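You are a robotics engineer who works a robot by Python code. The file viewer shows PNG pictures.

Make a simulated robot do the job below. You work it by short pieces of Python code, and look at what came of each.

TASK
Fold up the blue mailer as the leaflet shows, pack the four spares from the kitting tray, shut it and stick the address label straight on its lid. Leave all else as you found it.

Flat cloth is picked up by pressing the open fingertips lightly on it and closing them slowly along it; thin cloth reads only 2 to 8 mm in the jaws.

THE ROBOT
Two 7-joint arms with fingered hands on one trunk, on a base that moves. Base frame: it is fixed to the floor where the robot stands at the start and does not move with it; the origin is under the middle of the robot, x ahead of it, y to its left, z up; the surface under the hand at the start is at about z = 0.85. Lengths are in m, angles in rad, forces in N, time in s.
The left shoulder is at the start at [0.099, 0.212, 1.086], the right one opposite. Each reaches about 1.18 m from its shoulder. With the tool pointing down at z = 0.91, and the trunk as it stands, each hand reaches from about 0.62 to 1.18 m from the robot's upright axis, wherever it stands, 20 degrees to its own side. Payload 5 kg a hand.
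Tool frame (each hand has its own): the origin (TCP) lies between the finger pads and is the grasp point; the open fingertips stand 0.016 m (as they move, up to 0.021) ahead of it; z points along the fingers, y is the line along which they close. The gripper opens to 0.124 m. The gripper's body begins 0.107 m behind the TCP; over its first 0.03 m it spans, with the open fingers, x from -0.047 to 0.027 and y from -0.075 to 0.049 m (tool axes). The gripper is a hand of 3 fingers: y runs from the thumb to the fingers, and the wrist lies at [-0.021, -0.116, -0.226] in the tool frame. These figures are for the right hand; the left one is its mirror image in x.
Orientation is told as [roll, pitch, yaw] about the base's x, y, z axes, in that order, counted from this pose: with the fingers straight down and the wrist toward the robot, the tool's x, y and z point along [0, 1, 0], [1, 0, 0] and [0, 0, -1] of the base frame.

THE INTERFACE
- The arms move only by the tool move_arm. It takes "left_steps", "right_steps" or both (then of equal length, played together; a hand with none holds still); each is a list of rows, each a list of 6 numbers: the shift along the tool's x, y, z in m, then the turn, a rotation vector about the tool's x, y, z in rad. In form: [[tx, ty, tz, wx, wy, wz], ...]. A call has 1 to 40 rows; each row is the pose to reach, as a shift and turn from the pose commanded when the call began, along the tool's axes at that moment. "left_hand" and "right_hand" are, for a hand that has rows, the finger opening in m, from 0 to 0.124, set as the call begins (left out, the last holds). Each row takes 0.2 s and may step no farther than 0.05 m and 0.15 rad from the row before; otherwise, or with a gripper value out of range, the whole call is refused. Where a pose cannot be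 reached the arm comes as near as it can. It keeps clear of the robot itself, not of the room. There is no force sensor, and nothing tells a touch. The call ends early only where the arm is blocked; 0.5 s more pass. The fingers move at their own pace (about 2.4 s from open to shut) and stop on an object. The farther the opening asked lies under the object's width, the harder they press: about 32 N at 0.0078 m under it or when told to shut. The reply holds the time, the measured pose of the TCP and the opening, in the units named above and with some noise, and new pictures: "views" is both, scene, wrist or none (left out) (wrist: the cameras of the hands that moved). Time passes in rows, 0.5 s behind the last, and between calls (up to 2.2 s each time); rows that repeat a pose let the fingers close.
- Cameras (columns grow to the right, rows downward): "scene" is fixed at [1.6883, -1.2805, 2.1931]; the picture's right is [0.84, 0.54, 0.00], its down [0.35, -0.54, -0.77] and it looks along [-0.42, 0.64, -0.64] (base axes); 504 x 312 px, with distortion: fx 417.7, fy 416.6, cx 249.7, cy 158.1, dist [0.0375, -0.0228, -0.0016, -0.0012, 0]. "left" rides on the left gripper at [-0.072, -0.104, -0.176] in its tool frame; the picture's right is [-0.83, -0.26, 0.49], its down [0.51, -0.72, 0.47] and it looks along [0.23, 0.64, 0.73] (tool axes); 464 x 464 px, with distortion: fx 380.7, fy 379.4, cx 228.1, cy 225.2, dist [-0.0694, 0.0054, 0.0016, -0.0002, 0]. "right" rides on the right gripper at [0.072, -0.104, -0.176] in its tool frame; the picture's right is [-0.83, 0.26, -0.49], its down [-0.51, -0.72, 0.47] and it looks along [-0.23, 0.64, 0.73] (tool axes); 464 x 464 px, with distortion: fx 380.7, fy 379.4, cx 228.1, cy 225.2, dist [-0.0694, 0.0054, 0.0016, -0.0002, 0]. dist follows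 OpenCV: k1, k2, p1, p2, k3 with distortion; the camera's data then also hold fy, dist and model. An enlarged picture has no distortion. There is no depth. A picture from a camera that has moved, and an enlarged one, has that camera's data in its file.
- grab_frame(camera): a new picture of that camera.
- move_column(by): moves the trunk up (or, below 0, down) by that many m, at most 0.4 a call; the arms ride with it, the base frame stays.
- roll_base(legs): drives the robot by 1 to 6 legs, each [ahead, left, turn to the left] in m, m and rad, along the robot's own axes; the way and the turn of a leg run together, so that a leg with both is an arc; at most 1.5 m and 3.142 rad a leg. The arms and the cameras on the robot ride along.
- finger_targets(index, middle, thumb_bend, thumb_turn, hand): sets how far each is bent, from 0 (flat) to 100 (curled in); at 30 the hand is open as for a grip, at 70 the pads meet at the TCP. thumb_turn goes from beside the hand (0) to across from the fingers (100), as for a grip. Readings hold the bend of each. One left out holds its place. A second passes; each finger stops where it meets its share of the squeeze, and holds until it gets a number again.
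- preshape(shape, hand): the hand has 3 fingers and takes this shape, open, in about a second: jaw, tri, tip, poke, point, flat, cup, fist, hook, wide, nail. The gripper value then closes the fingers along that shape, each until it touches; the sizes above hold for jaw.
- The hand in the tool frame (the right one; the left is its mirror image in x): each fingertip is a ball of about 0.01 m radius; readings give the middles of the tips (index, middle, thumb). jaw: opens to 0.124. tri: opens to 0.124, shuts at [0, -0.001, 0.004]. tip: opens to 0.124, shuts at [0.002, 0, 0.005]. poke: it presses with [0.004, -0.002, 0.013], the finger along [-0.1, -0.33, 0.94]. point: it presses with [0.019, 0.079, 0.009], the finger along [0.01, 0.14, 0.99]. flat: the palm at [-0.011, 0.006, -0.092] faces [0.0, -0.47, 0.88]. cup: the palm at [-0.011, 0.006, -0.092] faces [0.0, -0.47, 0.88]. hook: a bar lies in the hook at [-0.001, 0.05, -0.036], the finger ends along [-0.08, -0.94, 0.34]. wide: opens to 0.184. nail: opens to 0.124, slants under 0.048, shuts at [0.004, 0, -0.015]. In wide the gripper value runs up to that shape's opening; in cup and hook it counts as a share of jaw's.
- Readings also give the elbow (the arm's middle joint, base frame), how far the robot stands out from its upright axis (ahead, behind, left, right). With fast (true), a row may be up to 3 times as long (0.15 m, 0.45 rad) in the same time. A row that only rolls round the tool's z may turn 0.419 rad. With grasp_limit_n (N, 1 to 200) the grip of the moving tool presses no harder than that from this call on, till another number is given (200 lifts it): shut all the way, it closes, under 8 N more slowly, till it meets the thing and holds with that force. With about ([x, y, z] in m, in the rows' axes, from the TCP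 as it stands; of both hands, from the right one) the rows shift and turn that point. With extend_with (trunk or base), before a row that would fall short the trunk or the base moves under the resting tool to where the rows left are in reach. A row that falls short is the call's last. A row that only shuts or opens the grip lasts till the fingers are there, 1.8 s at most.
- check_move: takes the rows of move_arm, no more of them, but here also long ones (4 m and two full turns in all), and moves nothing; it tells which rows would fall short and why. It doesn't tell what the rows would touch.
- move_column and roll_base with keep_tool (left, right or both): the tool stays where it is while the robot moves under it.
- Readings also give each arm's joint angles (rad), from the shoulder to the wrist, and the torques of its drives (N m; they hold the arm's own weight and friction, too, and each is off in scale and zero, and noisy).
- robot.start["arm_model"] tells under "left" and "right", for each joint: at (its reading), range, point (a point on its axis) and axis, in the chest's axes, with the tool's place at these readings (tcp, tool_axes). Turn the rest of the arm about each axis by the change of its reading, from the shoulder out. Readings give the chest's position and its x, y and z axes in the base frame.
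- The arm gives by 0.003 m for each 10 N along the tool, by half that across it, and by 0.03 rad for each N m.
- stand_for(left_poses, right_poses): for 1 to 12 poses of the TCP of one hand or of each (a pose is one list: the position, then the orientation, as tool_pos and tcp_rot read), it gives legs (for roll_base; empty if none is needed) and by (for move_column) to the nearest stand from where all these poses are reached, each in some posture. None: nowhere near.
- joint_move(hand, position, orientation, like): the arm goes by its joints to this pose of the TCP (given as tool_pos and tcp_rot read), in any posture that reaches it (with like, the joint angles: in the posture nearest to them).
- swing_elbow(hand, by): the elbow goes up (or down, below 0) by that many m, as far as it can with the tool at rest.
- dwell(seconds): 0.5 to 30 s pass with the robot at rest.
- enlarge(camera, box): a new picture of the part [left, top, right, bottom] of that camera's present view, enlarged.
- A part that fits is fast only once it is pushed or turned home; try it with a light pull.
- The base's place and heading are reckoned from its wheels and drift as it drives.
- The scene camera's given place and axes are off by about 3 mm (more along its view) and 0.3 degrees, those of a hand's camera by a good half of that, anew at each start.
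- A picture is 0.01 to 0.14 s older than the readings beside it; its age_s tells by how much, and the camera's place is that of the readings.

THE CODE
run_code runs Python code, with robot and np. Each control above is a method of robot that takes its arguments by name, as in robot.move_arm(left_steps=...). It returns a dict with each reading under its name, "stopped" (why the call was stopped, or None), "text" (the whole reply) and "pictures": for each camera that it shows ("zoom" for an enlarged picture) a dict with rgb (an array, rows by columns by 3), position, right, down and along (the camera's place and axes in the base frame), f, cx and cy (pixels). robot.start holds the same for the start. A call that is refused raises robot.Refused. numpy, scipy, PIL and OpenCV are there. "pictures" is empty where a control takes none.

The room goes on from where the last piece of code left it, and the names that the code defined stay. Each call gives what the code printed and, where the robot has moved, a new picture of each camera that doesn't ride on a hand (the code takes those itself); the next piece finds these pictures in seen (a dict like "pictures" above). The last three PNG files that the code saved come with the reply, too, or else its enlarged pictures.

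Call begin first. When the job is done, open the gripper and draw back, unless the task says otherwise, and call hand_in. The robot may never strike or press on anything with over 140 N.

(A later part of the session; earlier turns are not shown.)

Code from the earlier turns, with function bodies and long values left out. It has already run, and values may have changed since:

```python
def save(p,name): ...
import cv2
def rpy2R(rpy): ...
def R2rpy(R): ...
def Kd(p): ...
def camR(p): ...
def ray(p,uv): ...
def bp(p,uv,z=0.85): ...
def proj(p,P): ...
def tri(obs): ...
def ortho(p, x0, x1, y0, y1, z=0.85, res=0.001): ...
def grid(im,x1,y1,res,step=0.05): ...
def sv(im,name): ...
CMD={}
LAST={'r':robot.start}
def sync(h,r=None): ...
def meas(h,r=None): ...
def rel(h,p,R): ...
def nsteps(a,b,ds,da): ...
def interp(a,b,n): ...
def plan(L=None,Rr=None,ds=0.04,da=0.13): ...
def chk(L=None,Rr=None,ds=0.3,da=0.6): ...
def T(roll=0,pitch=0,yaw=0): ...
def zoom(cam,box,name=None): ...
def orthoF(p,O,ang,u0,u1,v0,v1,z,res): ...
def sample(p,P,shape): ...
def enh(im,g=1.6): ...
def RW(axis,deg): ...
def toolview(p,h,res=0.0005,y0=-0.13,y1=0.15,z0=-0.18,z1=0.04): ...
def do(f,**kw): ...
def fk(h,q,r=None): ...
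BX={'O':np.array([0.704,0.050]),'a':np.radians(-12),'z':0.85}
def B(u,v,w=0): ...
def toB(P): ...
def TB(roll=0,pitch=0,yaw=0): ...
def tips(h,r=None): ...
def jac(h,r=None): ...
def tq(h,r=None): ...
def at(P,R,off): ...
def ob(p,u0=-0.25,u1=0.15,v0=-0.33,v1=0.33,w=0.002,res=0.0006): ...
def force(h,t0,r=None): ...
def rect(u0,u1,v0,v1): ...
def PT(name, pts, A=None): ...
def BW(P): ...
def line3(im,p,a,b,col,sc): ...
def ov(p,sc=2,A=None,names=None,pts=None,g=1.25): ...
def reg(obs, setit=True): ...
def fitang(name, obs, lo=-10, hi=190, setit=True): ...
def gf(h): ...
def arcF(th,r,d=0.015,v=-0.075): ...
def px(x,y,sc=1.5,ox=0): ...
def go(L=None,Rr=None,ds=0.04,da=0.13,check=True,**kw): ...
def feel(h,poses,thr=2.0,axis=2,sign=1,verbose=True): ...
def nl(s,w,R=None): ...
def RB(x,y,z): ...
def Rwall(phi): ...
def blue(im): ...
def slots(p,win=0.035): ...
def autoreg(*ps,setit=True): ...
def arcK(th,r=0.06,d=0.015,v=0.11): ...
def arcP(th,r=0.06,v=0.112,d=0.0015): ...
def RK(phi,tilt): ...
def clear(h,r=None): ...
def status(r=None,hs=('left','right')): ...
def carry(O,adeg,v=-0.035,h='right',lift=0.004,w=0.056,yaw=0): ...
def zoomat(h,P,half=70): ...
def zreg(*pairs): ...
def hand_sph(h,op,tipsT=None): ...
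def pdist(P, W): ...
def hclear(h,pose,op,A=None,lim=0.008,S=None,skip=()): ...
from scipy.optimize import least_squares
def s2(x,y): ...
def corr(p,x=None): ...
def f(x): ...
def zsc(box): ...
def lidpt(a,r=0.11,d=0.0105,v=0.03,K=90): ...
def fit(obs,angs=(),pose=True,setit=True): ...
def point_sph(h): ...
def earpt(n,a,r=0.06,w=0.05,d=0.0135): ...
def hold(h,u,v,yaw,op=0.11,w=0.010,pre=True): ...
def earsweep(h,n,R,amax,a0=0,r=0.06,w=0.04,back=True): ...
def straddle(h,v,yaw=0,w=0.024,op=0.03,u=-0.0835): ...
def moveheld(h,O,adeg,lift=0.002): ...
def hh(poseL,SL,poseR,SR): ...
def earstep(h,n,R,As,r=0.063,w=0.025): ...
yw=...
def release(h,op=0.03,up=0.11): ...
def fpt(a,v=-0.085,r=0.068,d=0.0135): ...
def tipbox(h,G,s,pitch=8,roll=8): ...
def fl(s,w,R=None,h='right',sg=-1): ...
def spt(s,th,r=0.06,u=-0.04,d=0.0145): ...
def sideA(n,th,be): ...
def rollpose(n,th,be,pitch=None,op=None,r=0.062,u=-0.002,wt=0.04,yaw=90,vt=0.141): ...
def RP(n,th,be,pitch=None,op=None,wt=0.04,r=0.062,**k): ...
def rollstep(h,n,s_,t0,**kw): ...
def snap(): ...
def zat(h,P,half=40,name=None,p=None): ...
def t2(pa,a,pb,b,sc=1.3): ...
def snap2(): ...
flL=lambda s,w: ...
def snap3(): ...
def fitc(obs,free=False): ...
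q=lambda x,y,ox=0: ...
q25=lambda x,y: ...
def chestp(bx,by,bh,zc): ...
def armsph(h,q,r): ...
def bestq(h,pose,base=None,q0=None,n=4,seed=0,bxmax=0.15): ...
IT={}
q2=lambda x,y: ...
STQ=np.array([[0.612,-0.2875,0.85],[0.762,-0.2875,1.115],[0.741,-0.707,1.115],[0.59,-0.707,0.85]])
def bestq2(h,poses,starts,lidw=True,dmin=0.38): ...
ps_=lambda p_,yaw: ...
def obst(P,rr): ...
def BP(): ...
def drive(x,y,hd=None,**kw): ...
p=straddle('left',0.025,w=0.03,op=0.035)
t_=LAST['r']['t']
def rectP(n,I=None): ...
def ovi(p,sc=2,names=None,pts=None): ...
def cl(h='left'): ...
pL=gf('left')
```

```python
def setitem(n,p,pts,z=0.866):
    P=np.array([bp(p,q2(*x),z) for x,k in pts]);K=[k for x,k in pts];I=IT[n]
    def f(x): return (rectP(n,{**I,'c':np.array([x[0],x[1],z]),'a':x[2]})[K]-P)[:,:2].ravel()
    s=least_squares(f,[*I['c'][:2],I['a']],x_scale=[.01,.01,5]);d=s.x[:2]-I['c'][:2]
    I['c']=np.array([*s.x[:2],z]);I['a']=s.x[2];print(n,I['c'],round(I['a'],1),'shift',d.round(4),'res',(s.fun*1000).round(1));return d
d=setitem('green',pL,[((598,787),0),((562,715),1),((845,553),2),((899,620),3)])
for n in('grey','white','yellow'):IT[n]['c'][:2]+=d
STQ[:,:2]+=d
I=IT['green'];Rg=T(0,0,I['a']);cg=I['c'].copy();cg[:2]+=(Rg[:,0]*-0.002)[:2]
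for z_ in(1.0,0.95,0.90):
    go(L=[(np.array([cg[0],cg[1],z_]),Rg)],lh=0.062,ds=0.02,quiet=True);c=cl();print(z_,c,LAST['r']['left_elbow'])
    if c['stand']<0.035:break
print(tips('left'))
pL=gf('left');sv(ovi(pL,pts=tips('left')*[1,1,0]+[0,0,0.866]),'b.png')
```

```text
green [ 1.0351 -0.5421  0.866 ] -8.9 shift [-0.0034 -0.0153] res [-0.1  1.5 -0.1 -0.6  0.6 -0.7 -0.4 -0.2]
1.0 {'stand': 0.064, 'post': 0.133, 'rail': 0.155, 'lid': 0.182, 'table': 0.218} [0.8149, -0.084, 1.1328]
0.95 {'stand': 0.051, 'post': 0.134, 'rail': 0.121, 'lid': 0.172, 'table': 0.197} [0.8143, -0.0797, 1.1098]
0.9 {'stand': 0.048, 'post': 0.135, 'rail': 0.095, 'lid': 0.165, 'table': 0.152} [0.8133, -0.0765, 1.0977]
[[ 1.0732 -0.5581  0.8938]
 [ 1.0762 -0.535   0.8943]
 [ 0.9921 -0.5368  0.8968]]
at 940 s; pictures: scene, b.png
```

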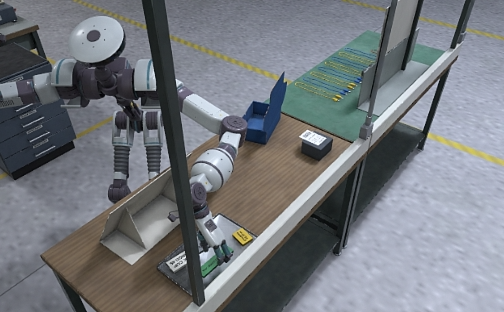

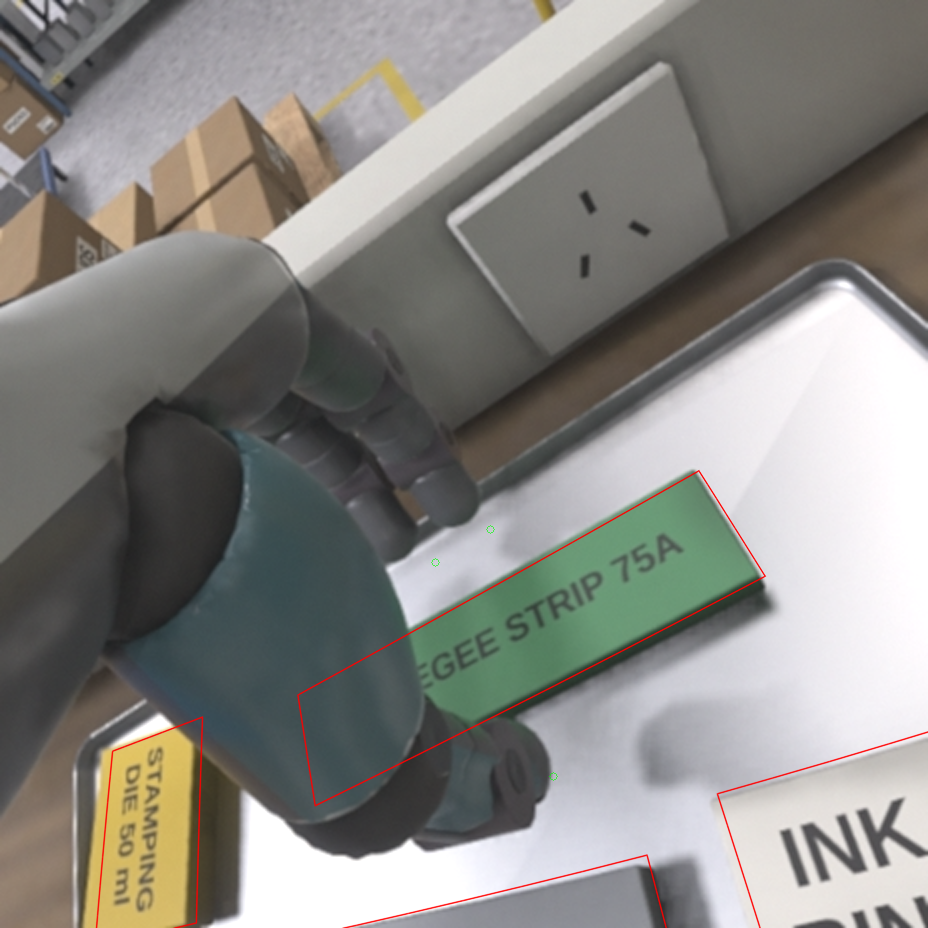

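```python
go(L=[(np.array([cg[0],cg[1],0.88]),Rg)],ds=0.01,quiet=True)
t0=tq('left')
for z_ in(0.875,0.871,0.868,0.865):
    go(L=[(np.array([cg[0],cg[1],z_]),Rg)],ds=0.004,quiet=True);e=(meas('left')[0]-CMD['left'][0])[2]*1000
    print(z_,round(e,1),tips('left')[:,2],(-force('left',t0)).round(1))
    if e>1.8:break
zg=meas('left')[0][2];print(zg,cl())
go(L=[(np.array([cg[0],cg[1],zg+0.0005]),Rg)],quiet=True)
r=go(L=[(None,None)],lh=0.0,grasp_limit_n=14);r=do('dwell',seconds=1);print(r['left_opening'],tips('left'))
go(L=[(CMD['left'][0]+[0,0,0.04],None)],ds=0.008);
pL=gf('left');z1=zsc([185,215,265,290]);sv(np.hstack([ovi(pL,1.5),cv2.resize(ov(z1,2,names=[]),(742,696))]),'b.png')
```

```text
0.875 -1.4 [0.8681 0.8687 0.8715] [ 1.8 -2.5 -1.3]
0.871 -0.2 [0.8653 0.8659 0.8687] [-0.5 -0.2  0.4]
0.868 2.3 [0.865  0.8655 0.868 ] [ 1.6 -2.   2.4]
0.8703 {'stand': 0.048, 'post': 0.136, 'rail': 0.087, 'lid': 0.164, 'table': 0.123}
left pos [ 1.0347 -0.5443  0.8688] rpy [ 0.001  0.006 -0.16 ] open 0.0354 err [-0.0649 -0.2649 -2.    ] ang 0.007 q [1.777, 0.981, -1.204, 1.398, 0.763, -1.403, 1.267] elb [0.8123, -0.0772, 1.0866]
  clearance (table,stand) [('left', 0.137, 0.041)]
0.0327 [[ 1.0595 -0.556   0.8642]
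 [ 1.0628 -0.5325  0.8637]
 [ 1.0062 -0.5401  0.8661]]
left pos [ 1.0354 -0.5438  0.9103] rpy [ 0.001  0.006 -0.16 ] open 0.0327 err [ 0.6351  0.2351 -0.5   ] ang 0.007 q [1.829, 0.986, -1.199, 1.403, 0.787, -1.449, 1.239] elb [0.8131, -0.0827, 1.0992]
  clearance (table,stand) [('left', 0.177, 0.04)]
at 948 s; pictures: scene, b.png
```

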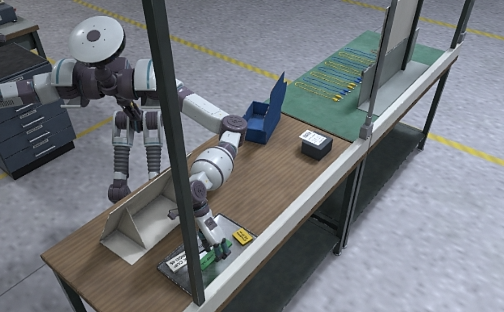

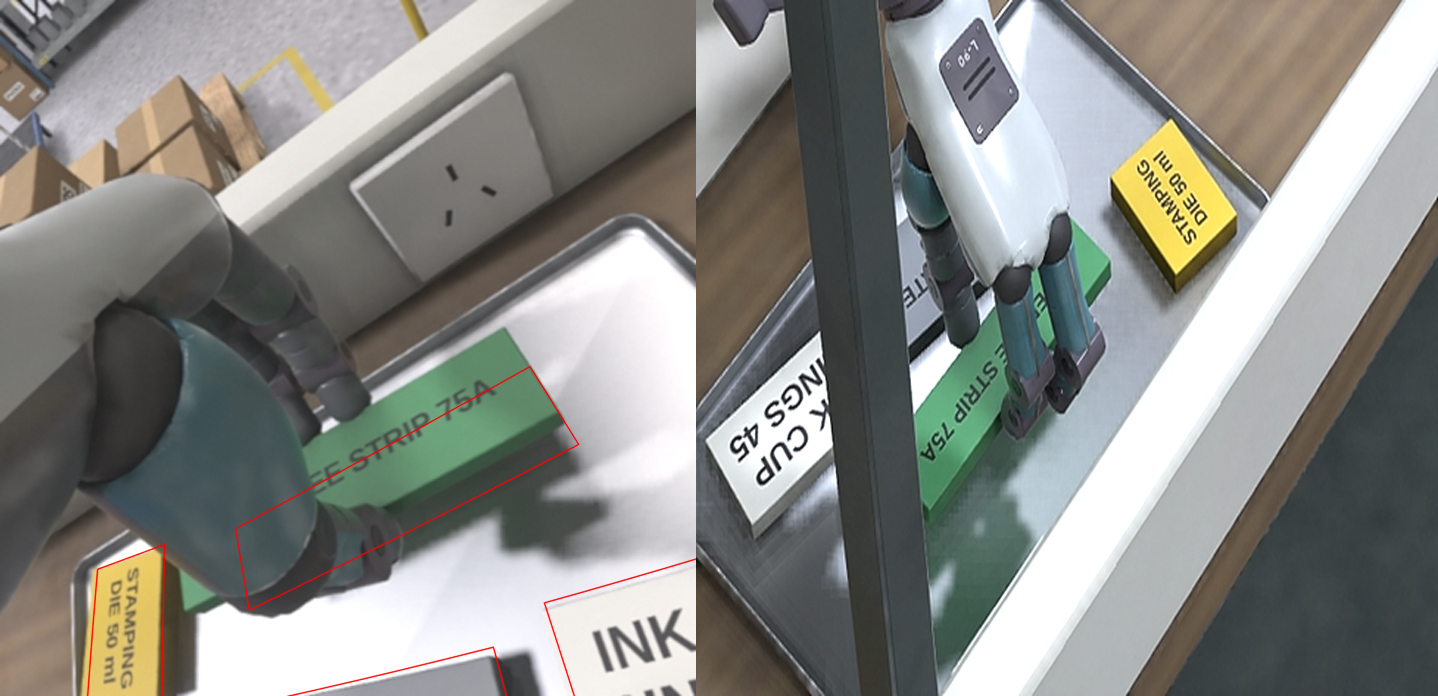

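```python
za=zoom('left',[180,200,390,410]);r=do('dwell',seconds=4);zb_=zoom('left',[180,200,390,410]);print(r['left_opening'],tips('left'))
sv(np.hstack([ov(z,1.5,names=[],g=1.1) for z in(za,zb_)]),'a.png')
print(np.abs(za['rgb'].astype(int)-zb_['rgb']).mean())
```

```text
0.0327 [[ 1.0601 -0.5557  0.905 ]
 [ 1.0634 -0.5322  0.9045]
 [ 1.0068 -0.5398  0.9069]]
1.542055278933809
at 952 s; pictures: scene, a.png
```

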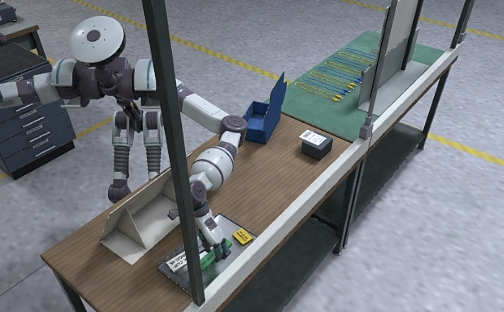

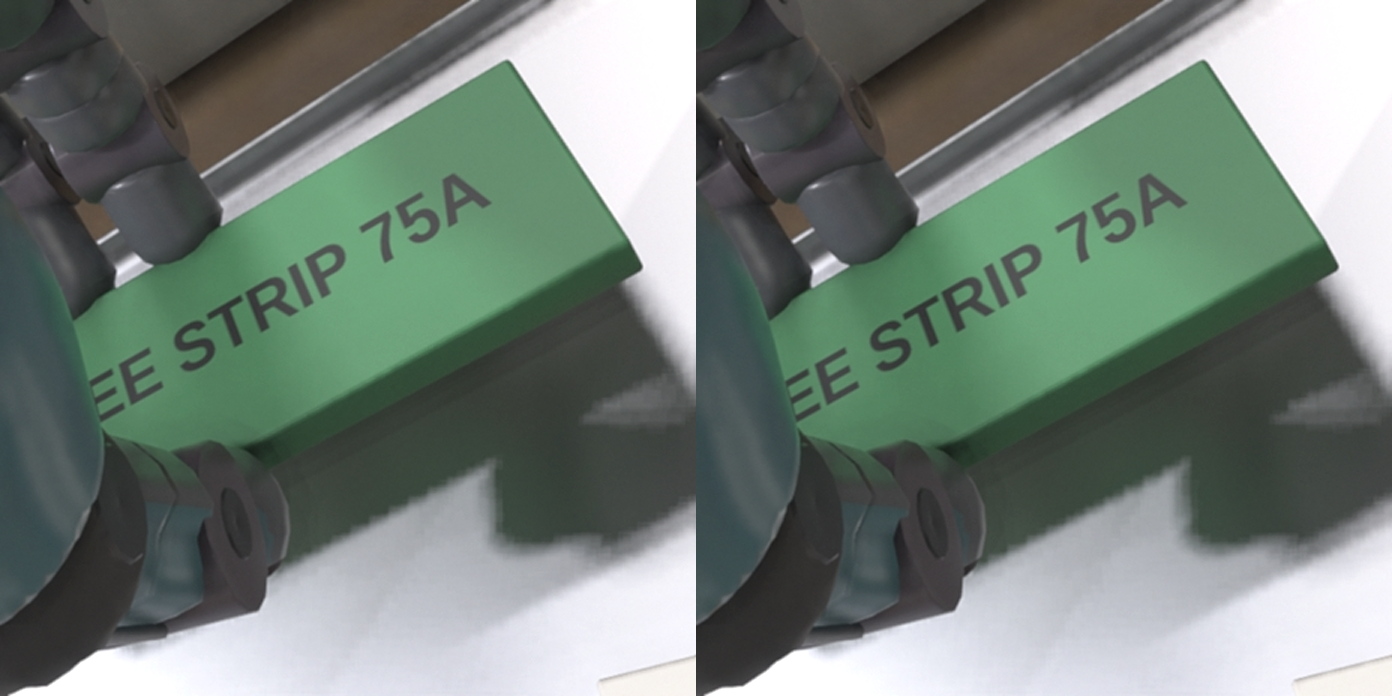

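```python
def sweepclear(hd,h='left'):
    b=BP();P,rr,_,_=armsph(h,LAST['r'][h+'_joint angles'],LAST['r']);c=np.array([b[0],b[1],0]);out={}
    for t in np.linspace(0,hd-b[2],15):
        for k,v in obst((P-c)@RW([0,0,1],np.degrees(t)).T+c,rr).items():out[k]=round(min(out.get(k,1),float(v)),3)
    return out
def up_from_tray():
    go(L=[(np.r_[CMD['left'][0][:2],1.05],None)],ds=0.02,quiet=True);print(cl())
    go(L=[(np.array([0.96,-0.44,1.22]),T(0,0,-35 if yw('left')>-60 else -95)),(np.array([0.76,-0.40,1.29]),T(0,0,-50 if yw('left')>-60 else -120))],ds=0.025,da=0.08,quiet=True);print(cl())
def yw(h): return np.degrees(np.arctan2(CMD[h][1][1,1],CMD[h][1][0,1]))
up_from_tray();c=sweepclear(0.15);print(c,LAST['r']['left_opening'])
if min(c.values())>0.03:
    drive(*BP()[:2],0.15);status()
pL=gf('left');sv(ov(pL,2),'b.png')
```

```text
{'stand': 0.078, 'post': 0.134, 'rail': 0.197, 'lid': 0.195, 'table': 0.235}
{'stand': 0.224, 'post': 0.434, 'rail': 0.392, 'lid': 0.147, 'table': 0.277}
{'stand': 0.222, 'post': 0.434, 'rail': 0.392, 'lid': 0.035, 'table': 0.277} 0.0335
base [0.1196, -0.0848, 0.188] None [0.685, 0.279, 0.735, 0.743]
left pos [0.6494 0.4033 1.2904] rpy [-0.001  0.006  0.325] open 0.0317 err [0. 0. 0.] ang 0.000 q [2.227, 1.182, -0.881, 1.995, 1.408, -1.881, 0.829] elb [0.2795, 0.6061, 1.2235]
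right pos [ 0.6273 -0.2911  1.3319] rpy [-0.001 -0.172  0.621] open 0.0062 err [0. 0. 0.] ang 0.000 q [1.953, 1.162, -0.265, 2.236, 1.766, -1.848, 0.62] elb [0.5138, -0.664, 1.1817]
  clearance (table,stand) [('left', 0.43, 0.728), ('right', 0.264, 0.168)]
at 961 s; pictures: scene, b.png
```

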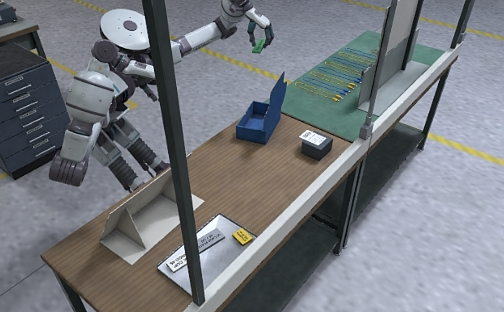

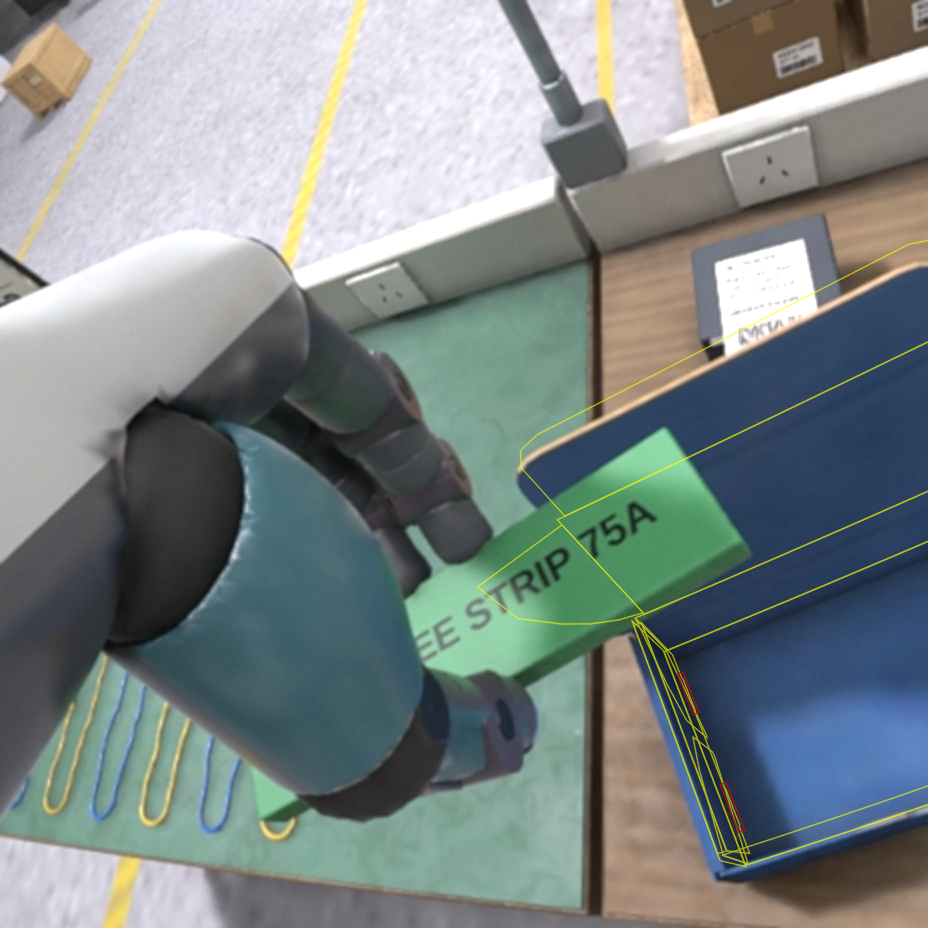

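```python
BXT=dict(BX)   # box as reckoned at the tray stance (approx.)
fitc([(pL,q2(628,637),(1,1,1)),(pL,q2(716,879),(-1,1,1))])
go(L=[(B(-0.02,0.0,0.40),TB(0,0,0)),(B(-0.015,0.0,0.16),None)],ds=0.025,da=0.08)
pL=gf('left');sv(ov(pL,2),'b.png')
```

```text
O [0.705  0.3141] a 14.28 [0.1285 0.0825] res [0.4 0.3]
left pos [0.6912 0.3118 1.0107] rpy [-0.002  0.     0.25 ] open 0.0324 err [0.7826 1.4321 0.7   ] ang 0.002 q [1.791, 1.211, -1.07, 2.285, 1.044, -1.487, 1.073] elb [0.2679, 0.6073, 1.1343]
  clearance (table,stand) [('left', 0.276, 0.57)]
at 965 s; pictures: scene, b.png
```

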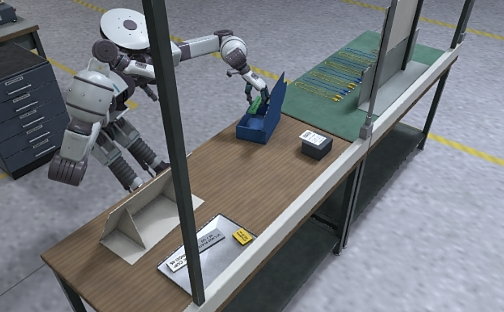

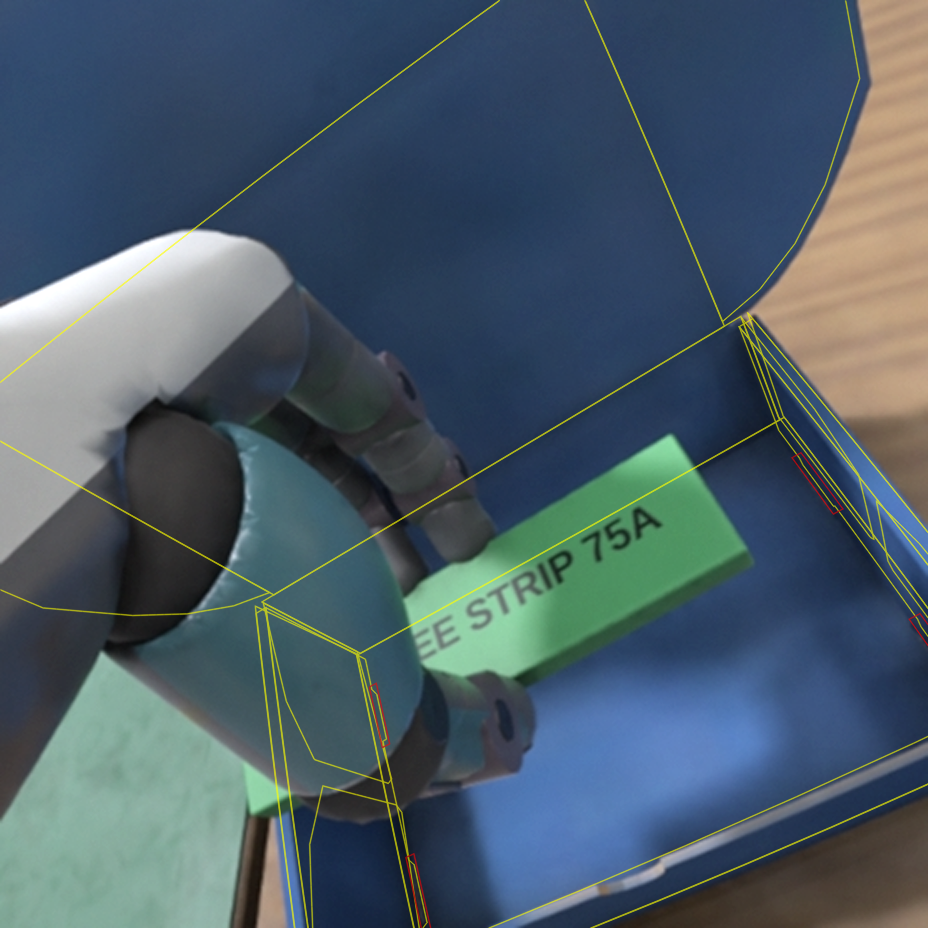

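```python
for u,pt in((0.02,-5),(0.026,-7),(0.03,-8)):print(u,pt,hclear('left',(B(u,0,0.022),TB(0,pt,0)),0.048,lim=0.012))
Rq=TB(0,-6,0)
go(L=[(B(0.005,0.0,0.10),Rq),(B(0.022,0.0,0.05),Rq),(B(0.022,0,0.030),Rq)],ds=0.012,quiet=True)
t0=tq('left');e0=(meas('left')[0]-CMD['left'][0])[2]*1000
for w in(0.025,0.022,0.019,0.016):
    go(L=[(B(0.022,0,w),Rq)],ds=0.003,quiet=True);e=(meas('left')[0]-CMD['left'][0])[2]*1000
    print(w,round(e,1),toB(tips('left'))[:,2],(-force('left',t0)).round(1),LAST['r']['left_opening'])
    if e>1.5:break
p1=gf('left')
go(L=[(B(0.022,0,toB(meas('left')[0])[2]+0.001),Rq)],quiet=True)
go(L=[(None,None)],lh=0.05,grasp_limit_n=200,quiet=True);do('dwell',seconds=0.5)
go(L=[(B(0.015,0,0.06),Rq),(B(-0.01,0,0.17),TB(0,0,0))],ds=0.015)
pL=gf('left');sv(np.hstack([ov(p1,1.5,names=['base']),ov(pL,1.5)]),'b.png')
```

```text
0.02 -5 idx1/K:-1 idx2/K:-1 mid1/K:-1 mid2/K:-1 thT/base:2 idx1/lid:3 mid1/lid:3 thT/table:5 idxT/base:6 midT/base:6 idx2/lid:7 mid2/lid:7 idxT/table:9 midT/table:9
0.026 -7 idx1/K:-6 idx2/K:-6 mid1/K:-6 mid2/K:-6 idx1/lid:-1 mid1/lid:-1 thT/base:0 idx2/lid:3 mid2/lid:3 thT/table:3 idxT/base:8 midT/base:8 idxT/table:11 midT/table:11
0.03 -8 mid1/K:-9 mid2/K:-9 idx1/K:-9 idx2/K:-9 mid1/lid:-4 idx1/lid:-4 thT/base:-0 mid2/lid:1 idx2/lid:1 thT/table:3 idxT/base:8 midT/base:8 idxT/K:9 midT/K:9 idxT/table:11 midT/table:11
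0.025 -0.3 [0.0216 0.022  0.0172] [ 0.1  0.  -0.4] 0.0315
0.022 0.9 [0.0198 0.0208 0.0154] [ 1.1 -1.4  1.5] 0.0316
0.019 3.5 [0.0208 0.0203 0.015 ] [-1.8 -0.4  9. ] 0.0316
left pos [0.695  0.3113 1.0208] rpy [-0.007 -0.003  0.25 ] open 0.0504 err [-0.2628 -0.3015  0.8   ] ang 0.008 q [1.836, 1.208, -1.08, 2.272, 1.068, -1.492, 1.066] elb [0.2712, 0.6071, 1.1403]
  clearance (table,stand) [('left', 0.285, 0.572)]
at 975 s; pictures: scene, b.png
```

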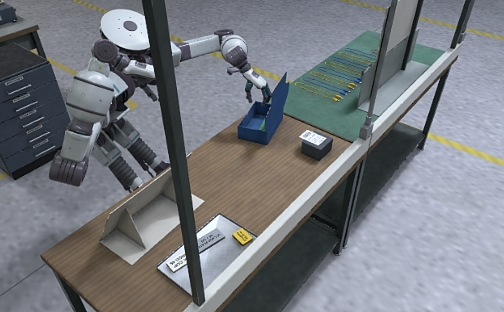

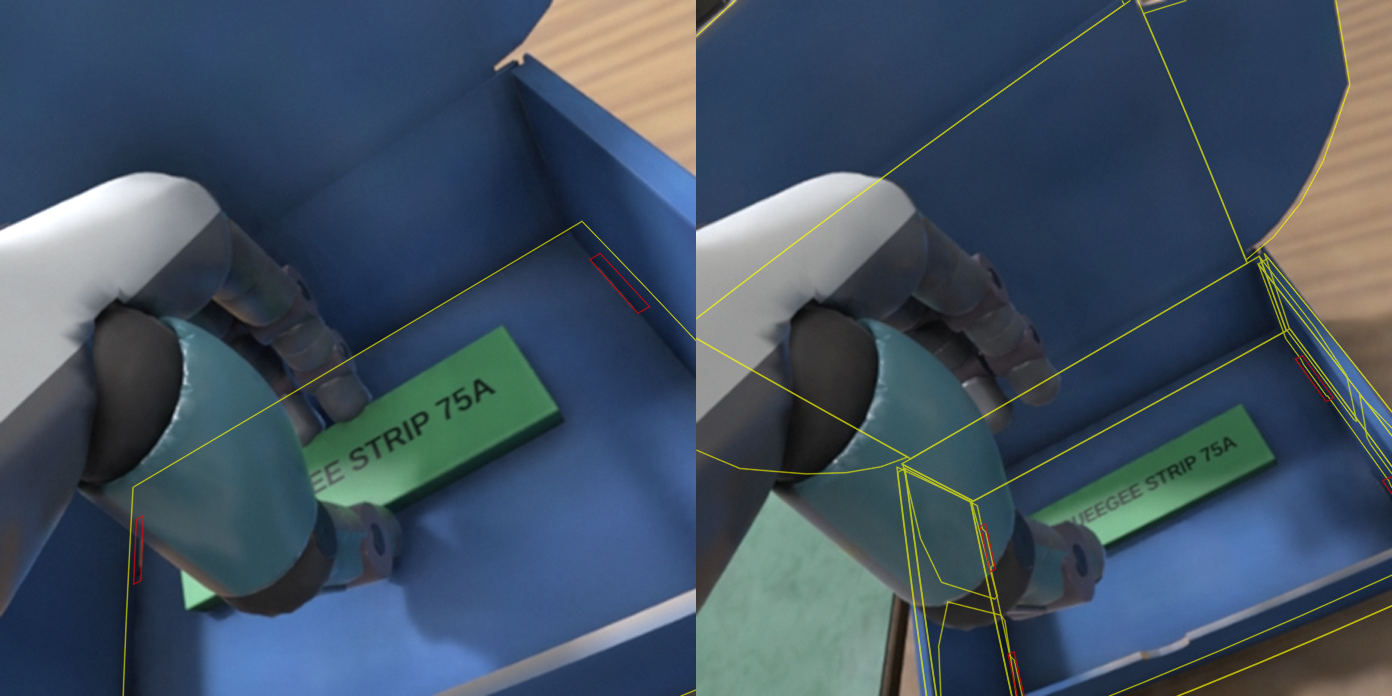

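```python
BXB=dict(BX)
def transit(yawrel,h='left'):
    b=BP();c,s=np.cos(b[2]),np.sin(b[2])
    return (np.array([b[0]+c*0.58-s*0.38,b[1]+s*0.58+c*0.38,1.33]),T(0,0,yawrel+np.degrees(b[2])))
def to_tray(yawrel):
    go(L=[(B(-0.03,0,0.36),None),transit(yawrel)],ds=0.035,quiet=True)
    c=sweepclear(-0.98);print(c);assert min(c.values())>0.03
    drive(*BP()[:2],-0.98)
to_tray(-30)
go(L=[(np.array([0.93,-0.36,1.22]),T(0,0,-100))],ds=0.03,quiet=True);print(cl())
go(L=[(np.array([0.95,-0.42,1.08]),T(0,0,-107))],ds=0.03);print(cl())
r=do('preshape',shape='wide',hand='left');go(L=[(None,None)],lh=0.15,quiet=True);r=do('dwell',seconds=1);print(r['left_bend'],r['left_opening'],r['left_fingertips'])
pL=gf('left');sv(ovi(pL),'b.png')
```

```text
{'stand': 0.26, 'post': 0.46, 'rail': 0.391, 'lid': 0.02, 'table': 0.278}
Traceback (most recent call last):
  File "code171", line 9, in <module>
    to_tray(-30)
    ~~~~~~~^^^^^
  File "code171", line 7, in to_tray
    c=sweepclear(-0.98);print(c);assert min(c.values())>0.03
                                        ^^^^^^^^^^^^^^^^^^^^
AssertionError
at 977 s; pictures: scene
```

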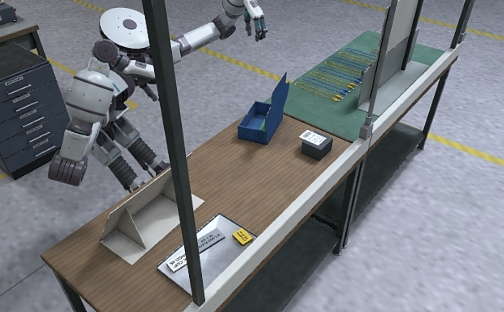

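```python
def safe_turn(hd):
    for k in range(3):
        c=sweepclear(hd);print(c,LAST['r']['left_elbow'])
        if min(c.values())>0.05:break
        do('swing_elbow',hand='left',by=0.05)
    assert min(sweepclear(hd).values())>0.035
    drive(*BP()[:2],hd)
safe_turn(-0.98)
go(L=[(np.array([0.93,-0.36,1.22]),T(0,0,-100))],ds=0.03,quiet=True);print(cl())
go(L=[(np.array([0.95,-0.42,1.08]),T(0,0,-107))],ds=0.03);print(cl())
r=do('preshape',shape='wide',hand='left');go(L=[(None,None)],lh=0.15,quiet=True);r=do('dwell',seconds=1);print(r['left_bend'],r['left_opening'],r['left_fingertips'])
pL=gf('left');sv(ovi(pL),'b.png')
```

```text
{'stand': 0.26, 'post': 0.46, 'rail': 0.391, 'lid': 0.02, 'table': 0.278} [0.2619, 0.6087, 1.2217]
{'stand': 0.26, 'post': 0.46, 'rail': 0.435, 'lid': 0.058, 'table': 0.293} [0.2148, 0.6118, 1.2646]
base [0.1151, -0.0816, -0.992] None [0.665, 0.277, 0.746, 0.743]
{'stand': 0.228, 'post': 0.347, 'rail': 0.362, 'lid': 0.091, 'table': 0.284}
left pos [ 0.9517 -0.4202  1.0799] rpy [ 0.002  0.002 -1.87 ] open 0.0503 err [ 1.7 -0.2 -0.1] ang 0.004 q [2.203, 1.276, -1.412, 1.457, 1.976, -1.311, -0.696] elb [0.8062, 0.0653, 1.2018]
  clearance (table,stand) [('left', 0.272, 0.194)]
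{'stand': 0.176, 'post': 0.285, 'rail': 0.236, 'lid': 0.101, 'table': 0.272}
[25.0, 25.0, 0.0, 100.0] 0.1504 [[-0.0076, 0.0846, -0.0044], [0.0157, 0.0841, -0.0027], [0.0004, -0.0848, -0.0048]]
at 990 s; pictures: scene, b.png
```

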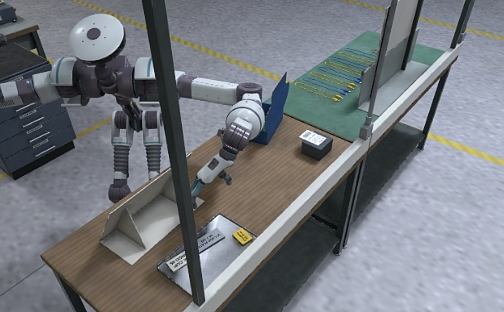

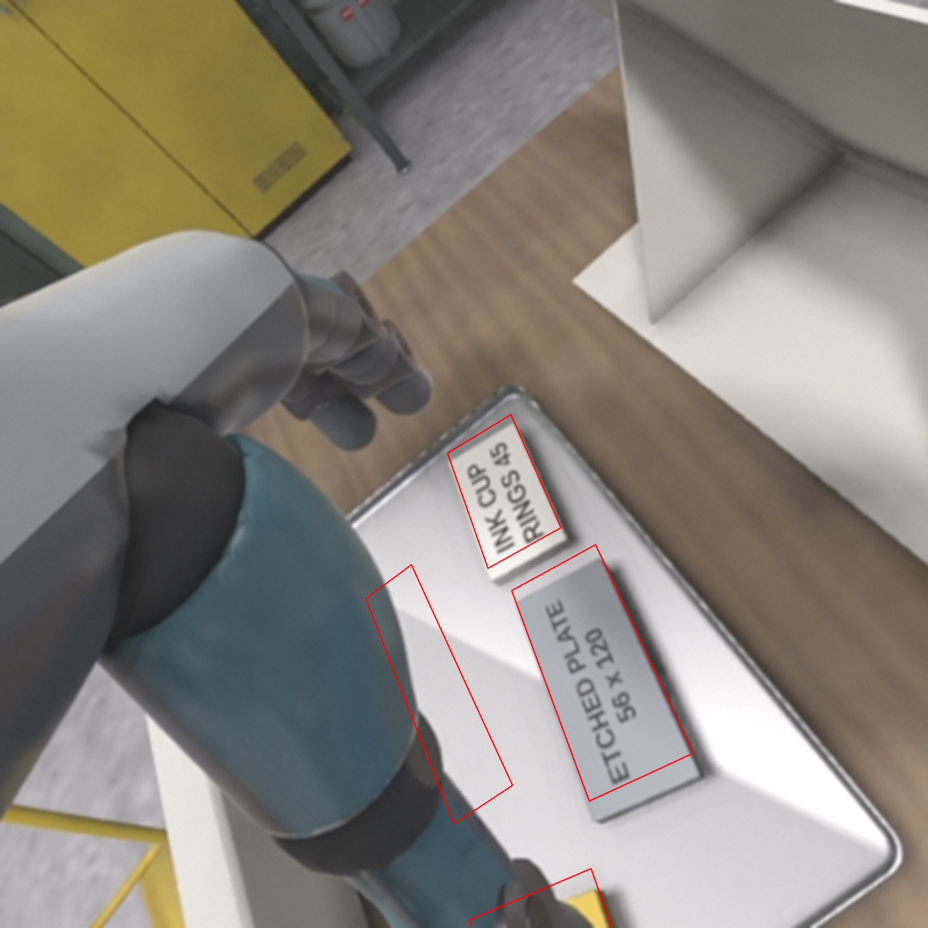

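```python
IT.pop('green')
d=setitem('grey',pL,[((700,773),0),((597,819),1),((517,603),2),((601,559),3)])
for n in('white','yellow'):IT[n]['c'][:2]+=d
STQ[:,:2]+=d
I=IT['grey'];Rg=T(0,0,I['a']-90)
cg=I['c']+Rg[:,1]*(I['dy']/2+0.0125-0.0845)-Rg[:,0]*0.002
for z_ in(0.98,0.90):
    go(L=[(np.array([cg[0],cg[1],z_]),Rg)],ds=0.02,quiet=True);c=cl();print(z_,c,LAST['r']['left_elbow'])
print(tips('left'))
pL=gf('left');zz=zat('left',I['c']+Rg[:,1]*0.075,70)
sv(np.hstack([ovi(p,2,pts=tips('left')*[1,1,0]+[0,0,0.866]) for p in(pL,zz)]),'b.png')
```

```text
grey [ 0.9558 -0.4704  0.866 ] -17.1 shift [0.0029 0.0094] res [-0.7  0.3  0.9 -0.1  0.5  0.1 -0.8 -0.3]
0.98 {'stand': 0.133, 'post': 0.245, 'rail': 0.17, 'lid': 0.099, 'table': 0.233} [0.813, 0.0387, 1.1737]
0.9 {'stand': 0.133, 'post': 0.245, 'rail': 0.123, 'lid': 0.084, 'table': 0.153} [0.8113, 0.0354, 1.1509]
[[ 0.9245 -0.541   0.9039]
 [ 0.9469 -0.5474  0.9022]
 [ 0.9821 -0.3815  0.9049]]
at 994 s; pictures: scene, b.png
```

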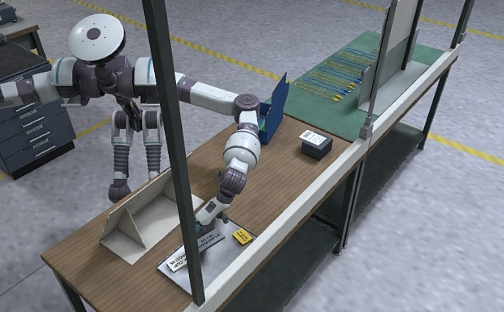

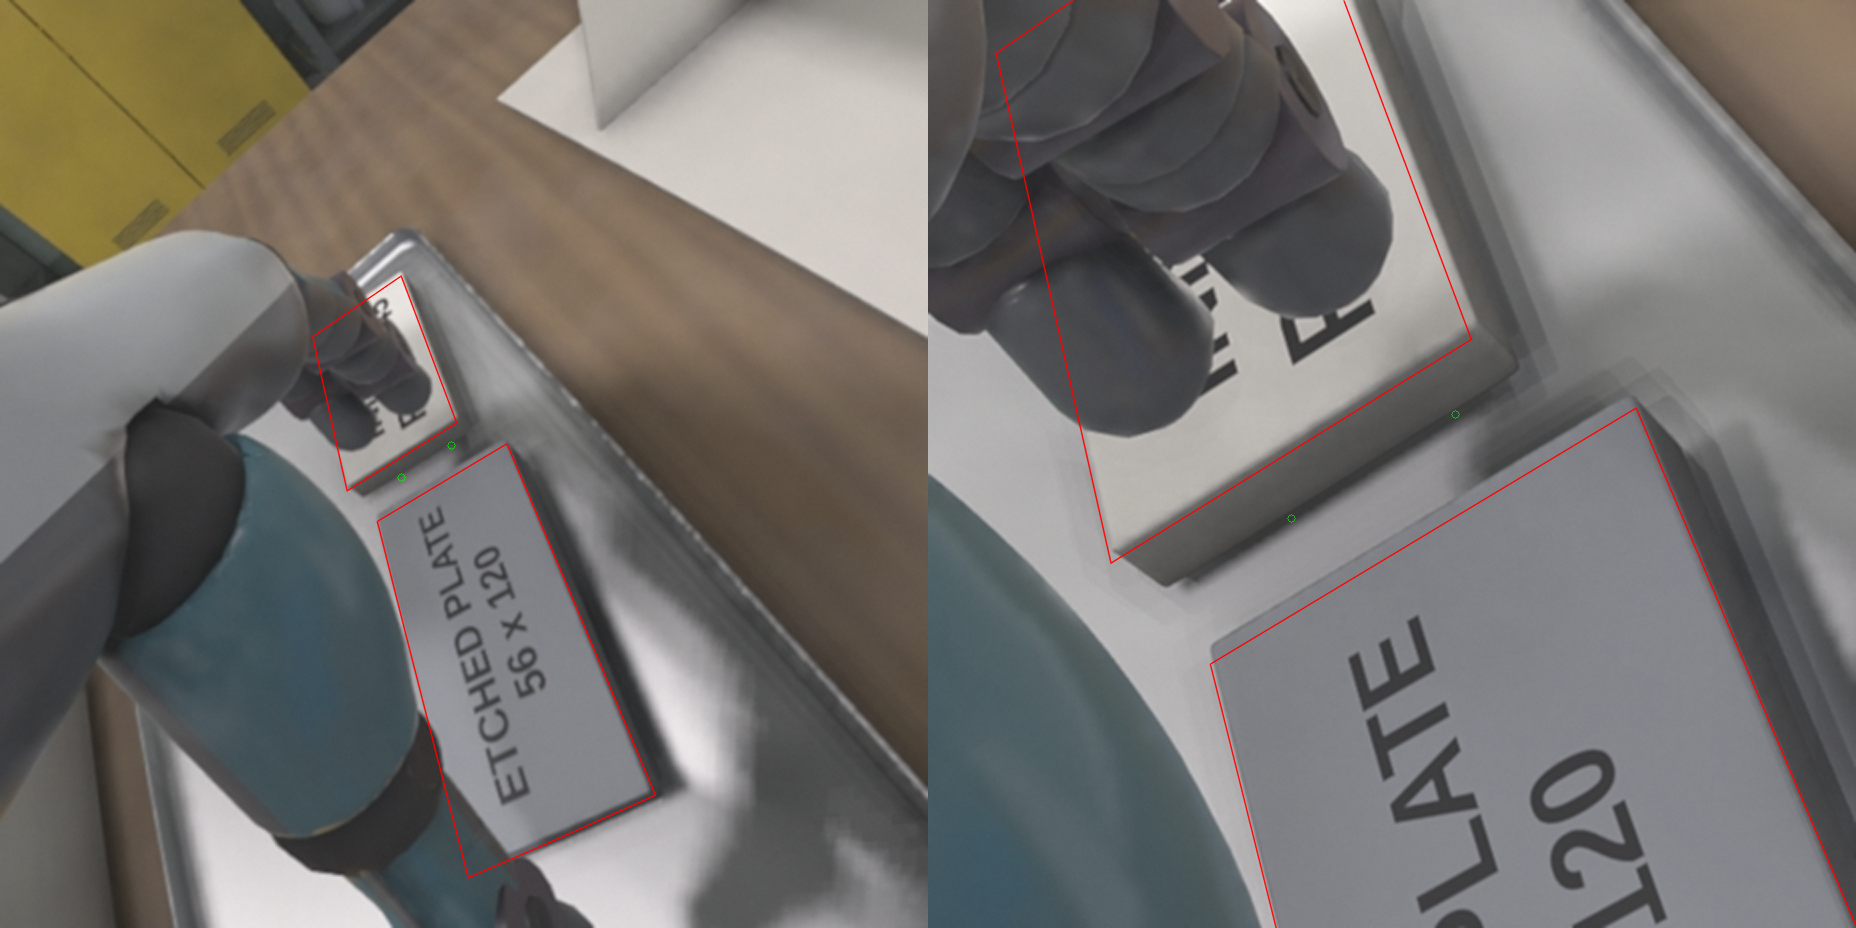

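```python
def tipt(h): return (tips(h)-meas(h)[0])@meas(h)[1]
go(L=[(None,None)],lh=0.137,quiet=True);do('dwell',seconds=1);tt=tipt('left');print(tt)
cg=I['c']+Rg[:,1]*(I['dy']/2+0.0135-tt[:2,1].mean())-Rg[:,0]*0.002
def down(h,xy,R,z0,zmin,thr=1.8,step=0.003):
    k='Rr' if h=='right' else 'L'
    go(**{k:[(np.r_[xy[:2],z0],R)]},ds=0.008,quiet=True);t0=tq(h);z_=z0
    while z_>zmin:
        z_-=step;go(**{k:[(np.r_[xy[:2],z_],R)]},ds=0.004,quiet=True);e=(meas(h)[0]-CMD[h][0])[2]*1000
        print(round(z_,4),round(e,1),tips(h)[:,2],(-force(h,t0)).round(1))
        if e>thr:break
    return meas(h)[0][2]
zg=down('left',cg,Rg,0.866+tt[:,2].max()+0.014,0.858+tt[:,2].max())
zz=zat('left',I['c']+Rg[:,1]*0.075,70);pL=gf('left')
sv(np.hstack([ovi(p,1.5) for p in(pL,zz)]),'b.png')
```

```text
[[-0.0082  0.0774  0.0008]
 [ 0.0156  0.08    0.0007]
 [-0.0001 -0.0782 -0.0004]]
0.8778 -0.2 [0.8765 0.8766 0.8783] [0.7 1.3 0.9]
0.8748 -0.9 [0.8728 0.8729 0.8746] [ 1.5 -1.1 -0.3]
0.8718 0.3 [0.871  0.8711 0.8728] [0.5 0.9 1.4]
0.8688 0.1 [0.868  0.868  0.8695] [-0.3  0.7 -0. ]
0.8658 0.3 [0.865  0.8651 0.8668] [-0.5  1.4  0.7]
0.8628 2.1 [0.864  0.8636 0.8654] [ 1.5 -0.4  4. ]
at 1001 s; pictures: scene, b.png
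```

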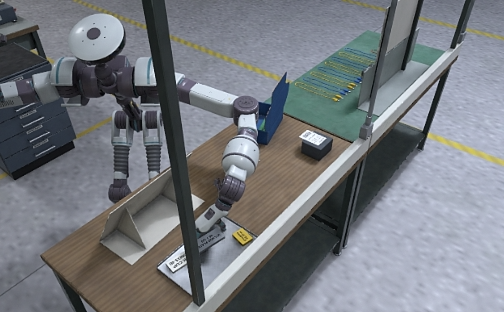

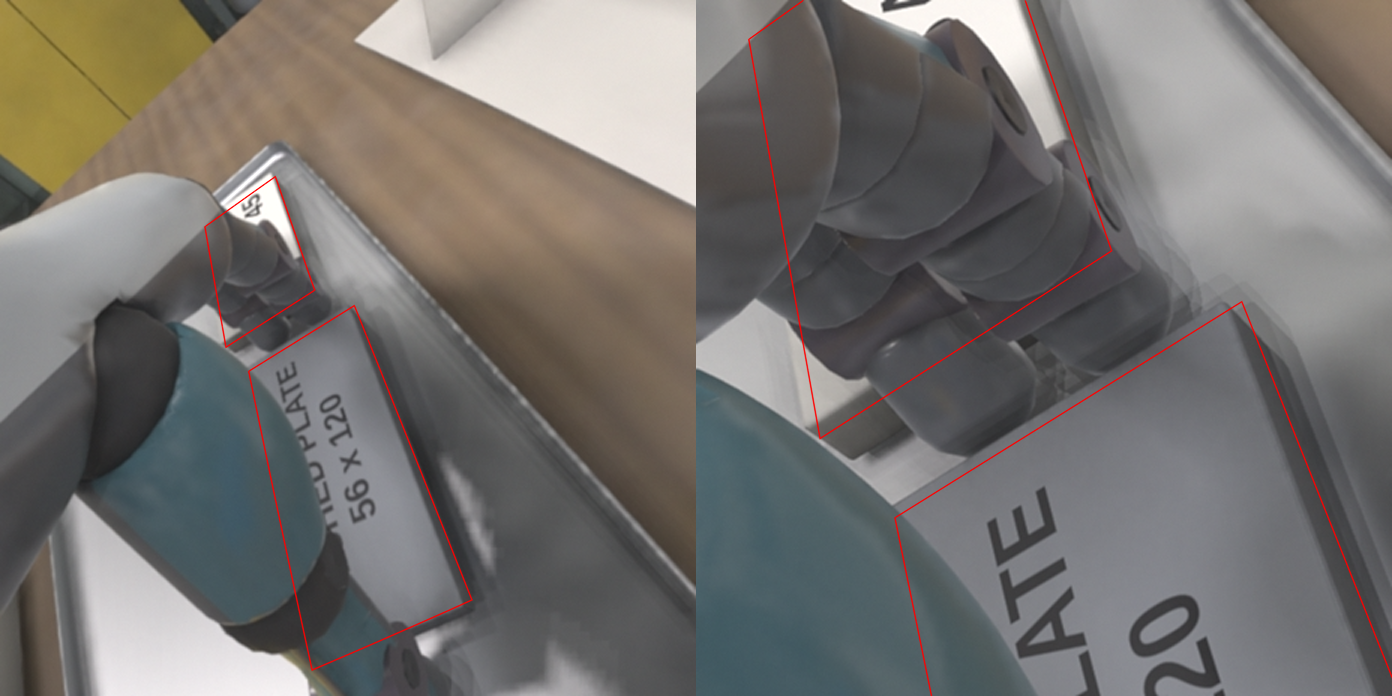

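```python
def griplift(h,dz=0.001,lim=14,up=0.035):
    k='Rr' if h=='right' else 'L';hk='rh' if h=='right' else 'lh'
    go(**{k:[(np.r_[CMD[h][0][:2],meas(h)[0][2]+dz],None)]},quiet=True)
    go(**{k:[(None,None)],hk:0.0},grasp_limit_n=lim,quiet=True);r=do('dwell',seconds=1);print(r[h+'_opening'],tips(h)[:,2],(meas(h)[0]-CMD[h][0])*1000)
    p0=gf(h)
    go(**{k:[(CMD[h][0]+[0,0,up],None)]},ds=0.008,quiet=True)
    p1=gf(h);r=do('dwell',seconds=3);p2=gf(h);print(r[h+'_opening'])
    sv(np.hstack([ov(p,1.3,names=[],g=1.1) for p in(p0,p1,p2)]),'a.png')
griplift('left',0.0)
z1=zsc([170,205,250,280]);sv(ov(z1,1.5,names=[],g=1.0),'b.png')
```

```text
0.1204 [0.8654 0.8644 0.8674] [-1.4717 -1.8989  4.5   ]
0.0001
at 1009 s; pictures: scene, a.png, b.png
```

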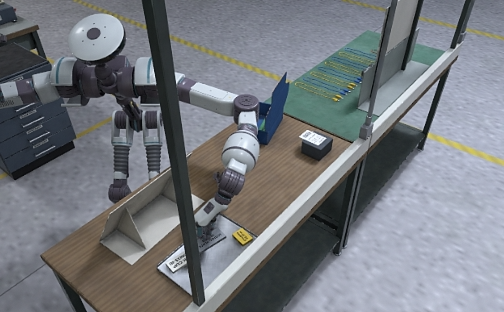

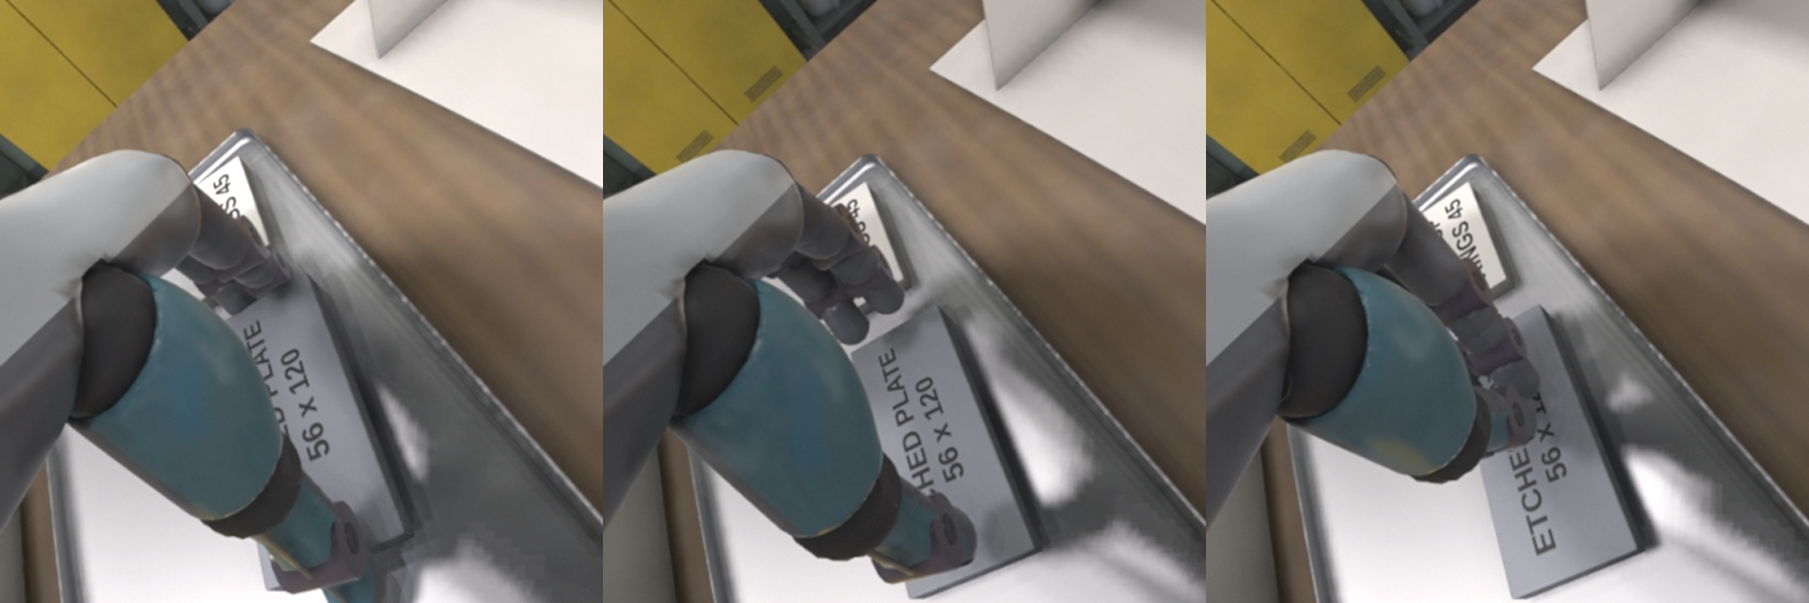

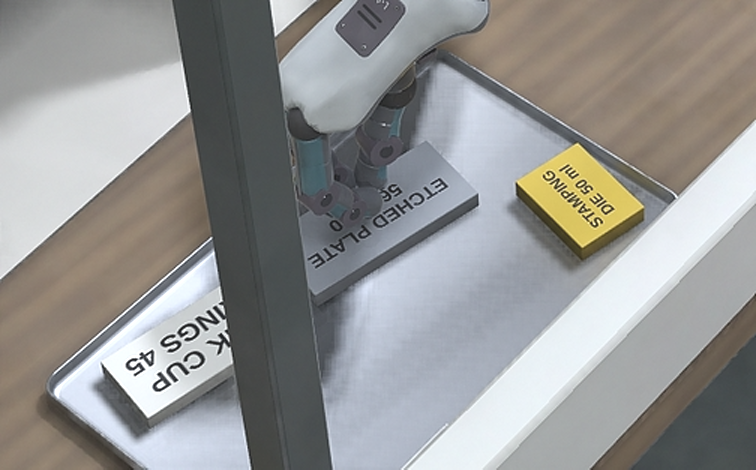

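```python
go(L=[(CMD['left'][0]+[0,0,0.02],None)],lh=0.14,grasp_limit_n=200,quiet=True);do('dwell',seconds=3)
r=LAST['r'];print(r['left_shape'],r['left_bend'],r['left_opening'],tipt('left'))
pL=gf('left');sv(ovi(pL,2,pts=tips('left')*[1,1,0]+[0,0,0.866]),'b.png')
```

```text
wide [28.0, 27.0, 13.0, 97.0] 0.14 [[-0.0096  0.0796 -0.001 ]
 [ 0.0161  0.0801  0.0008]
 [-0.0007 -0.0811 -0.0018]]
at 1013 s; pictures: scene, b.png
```

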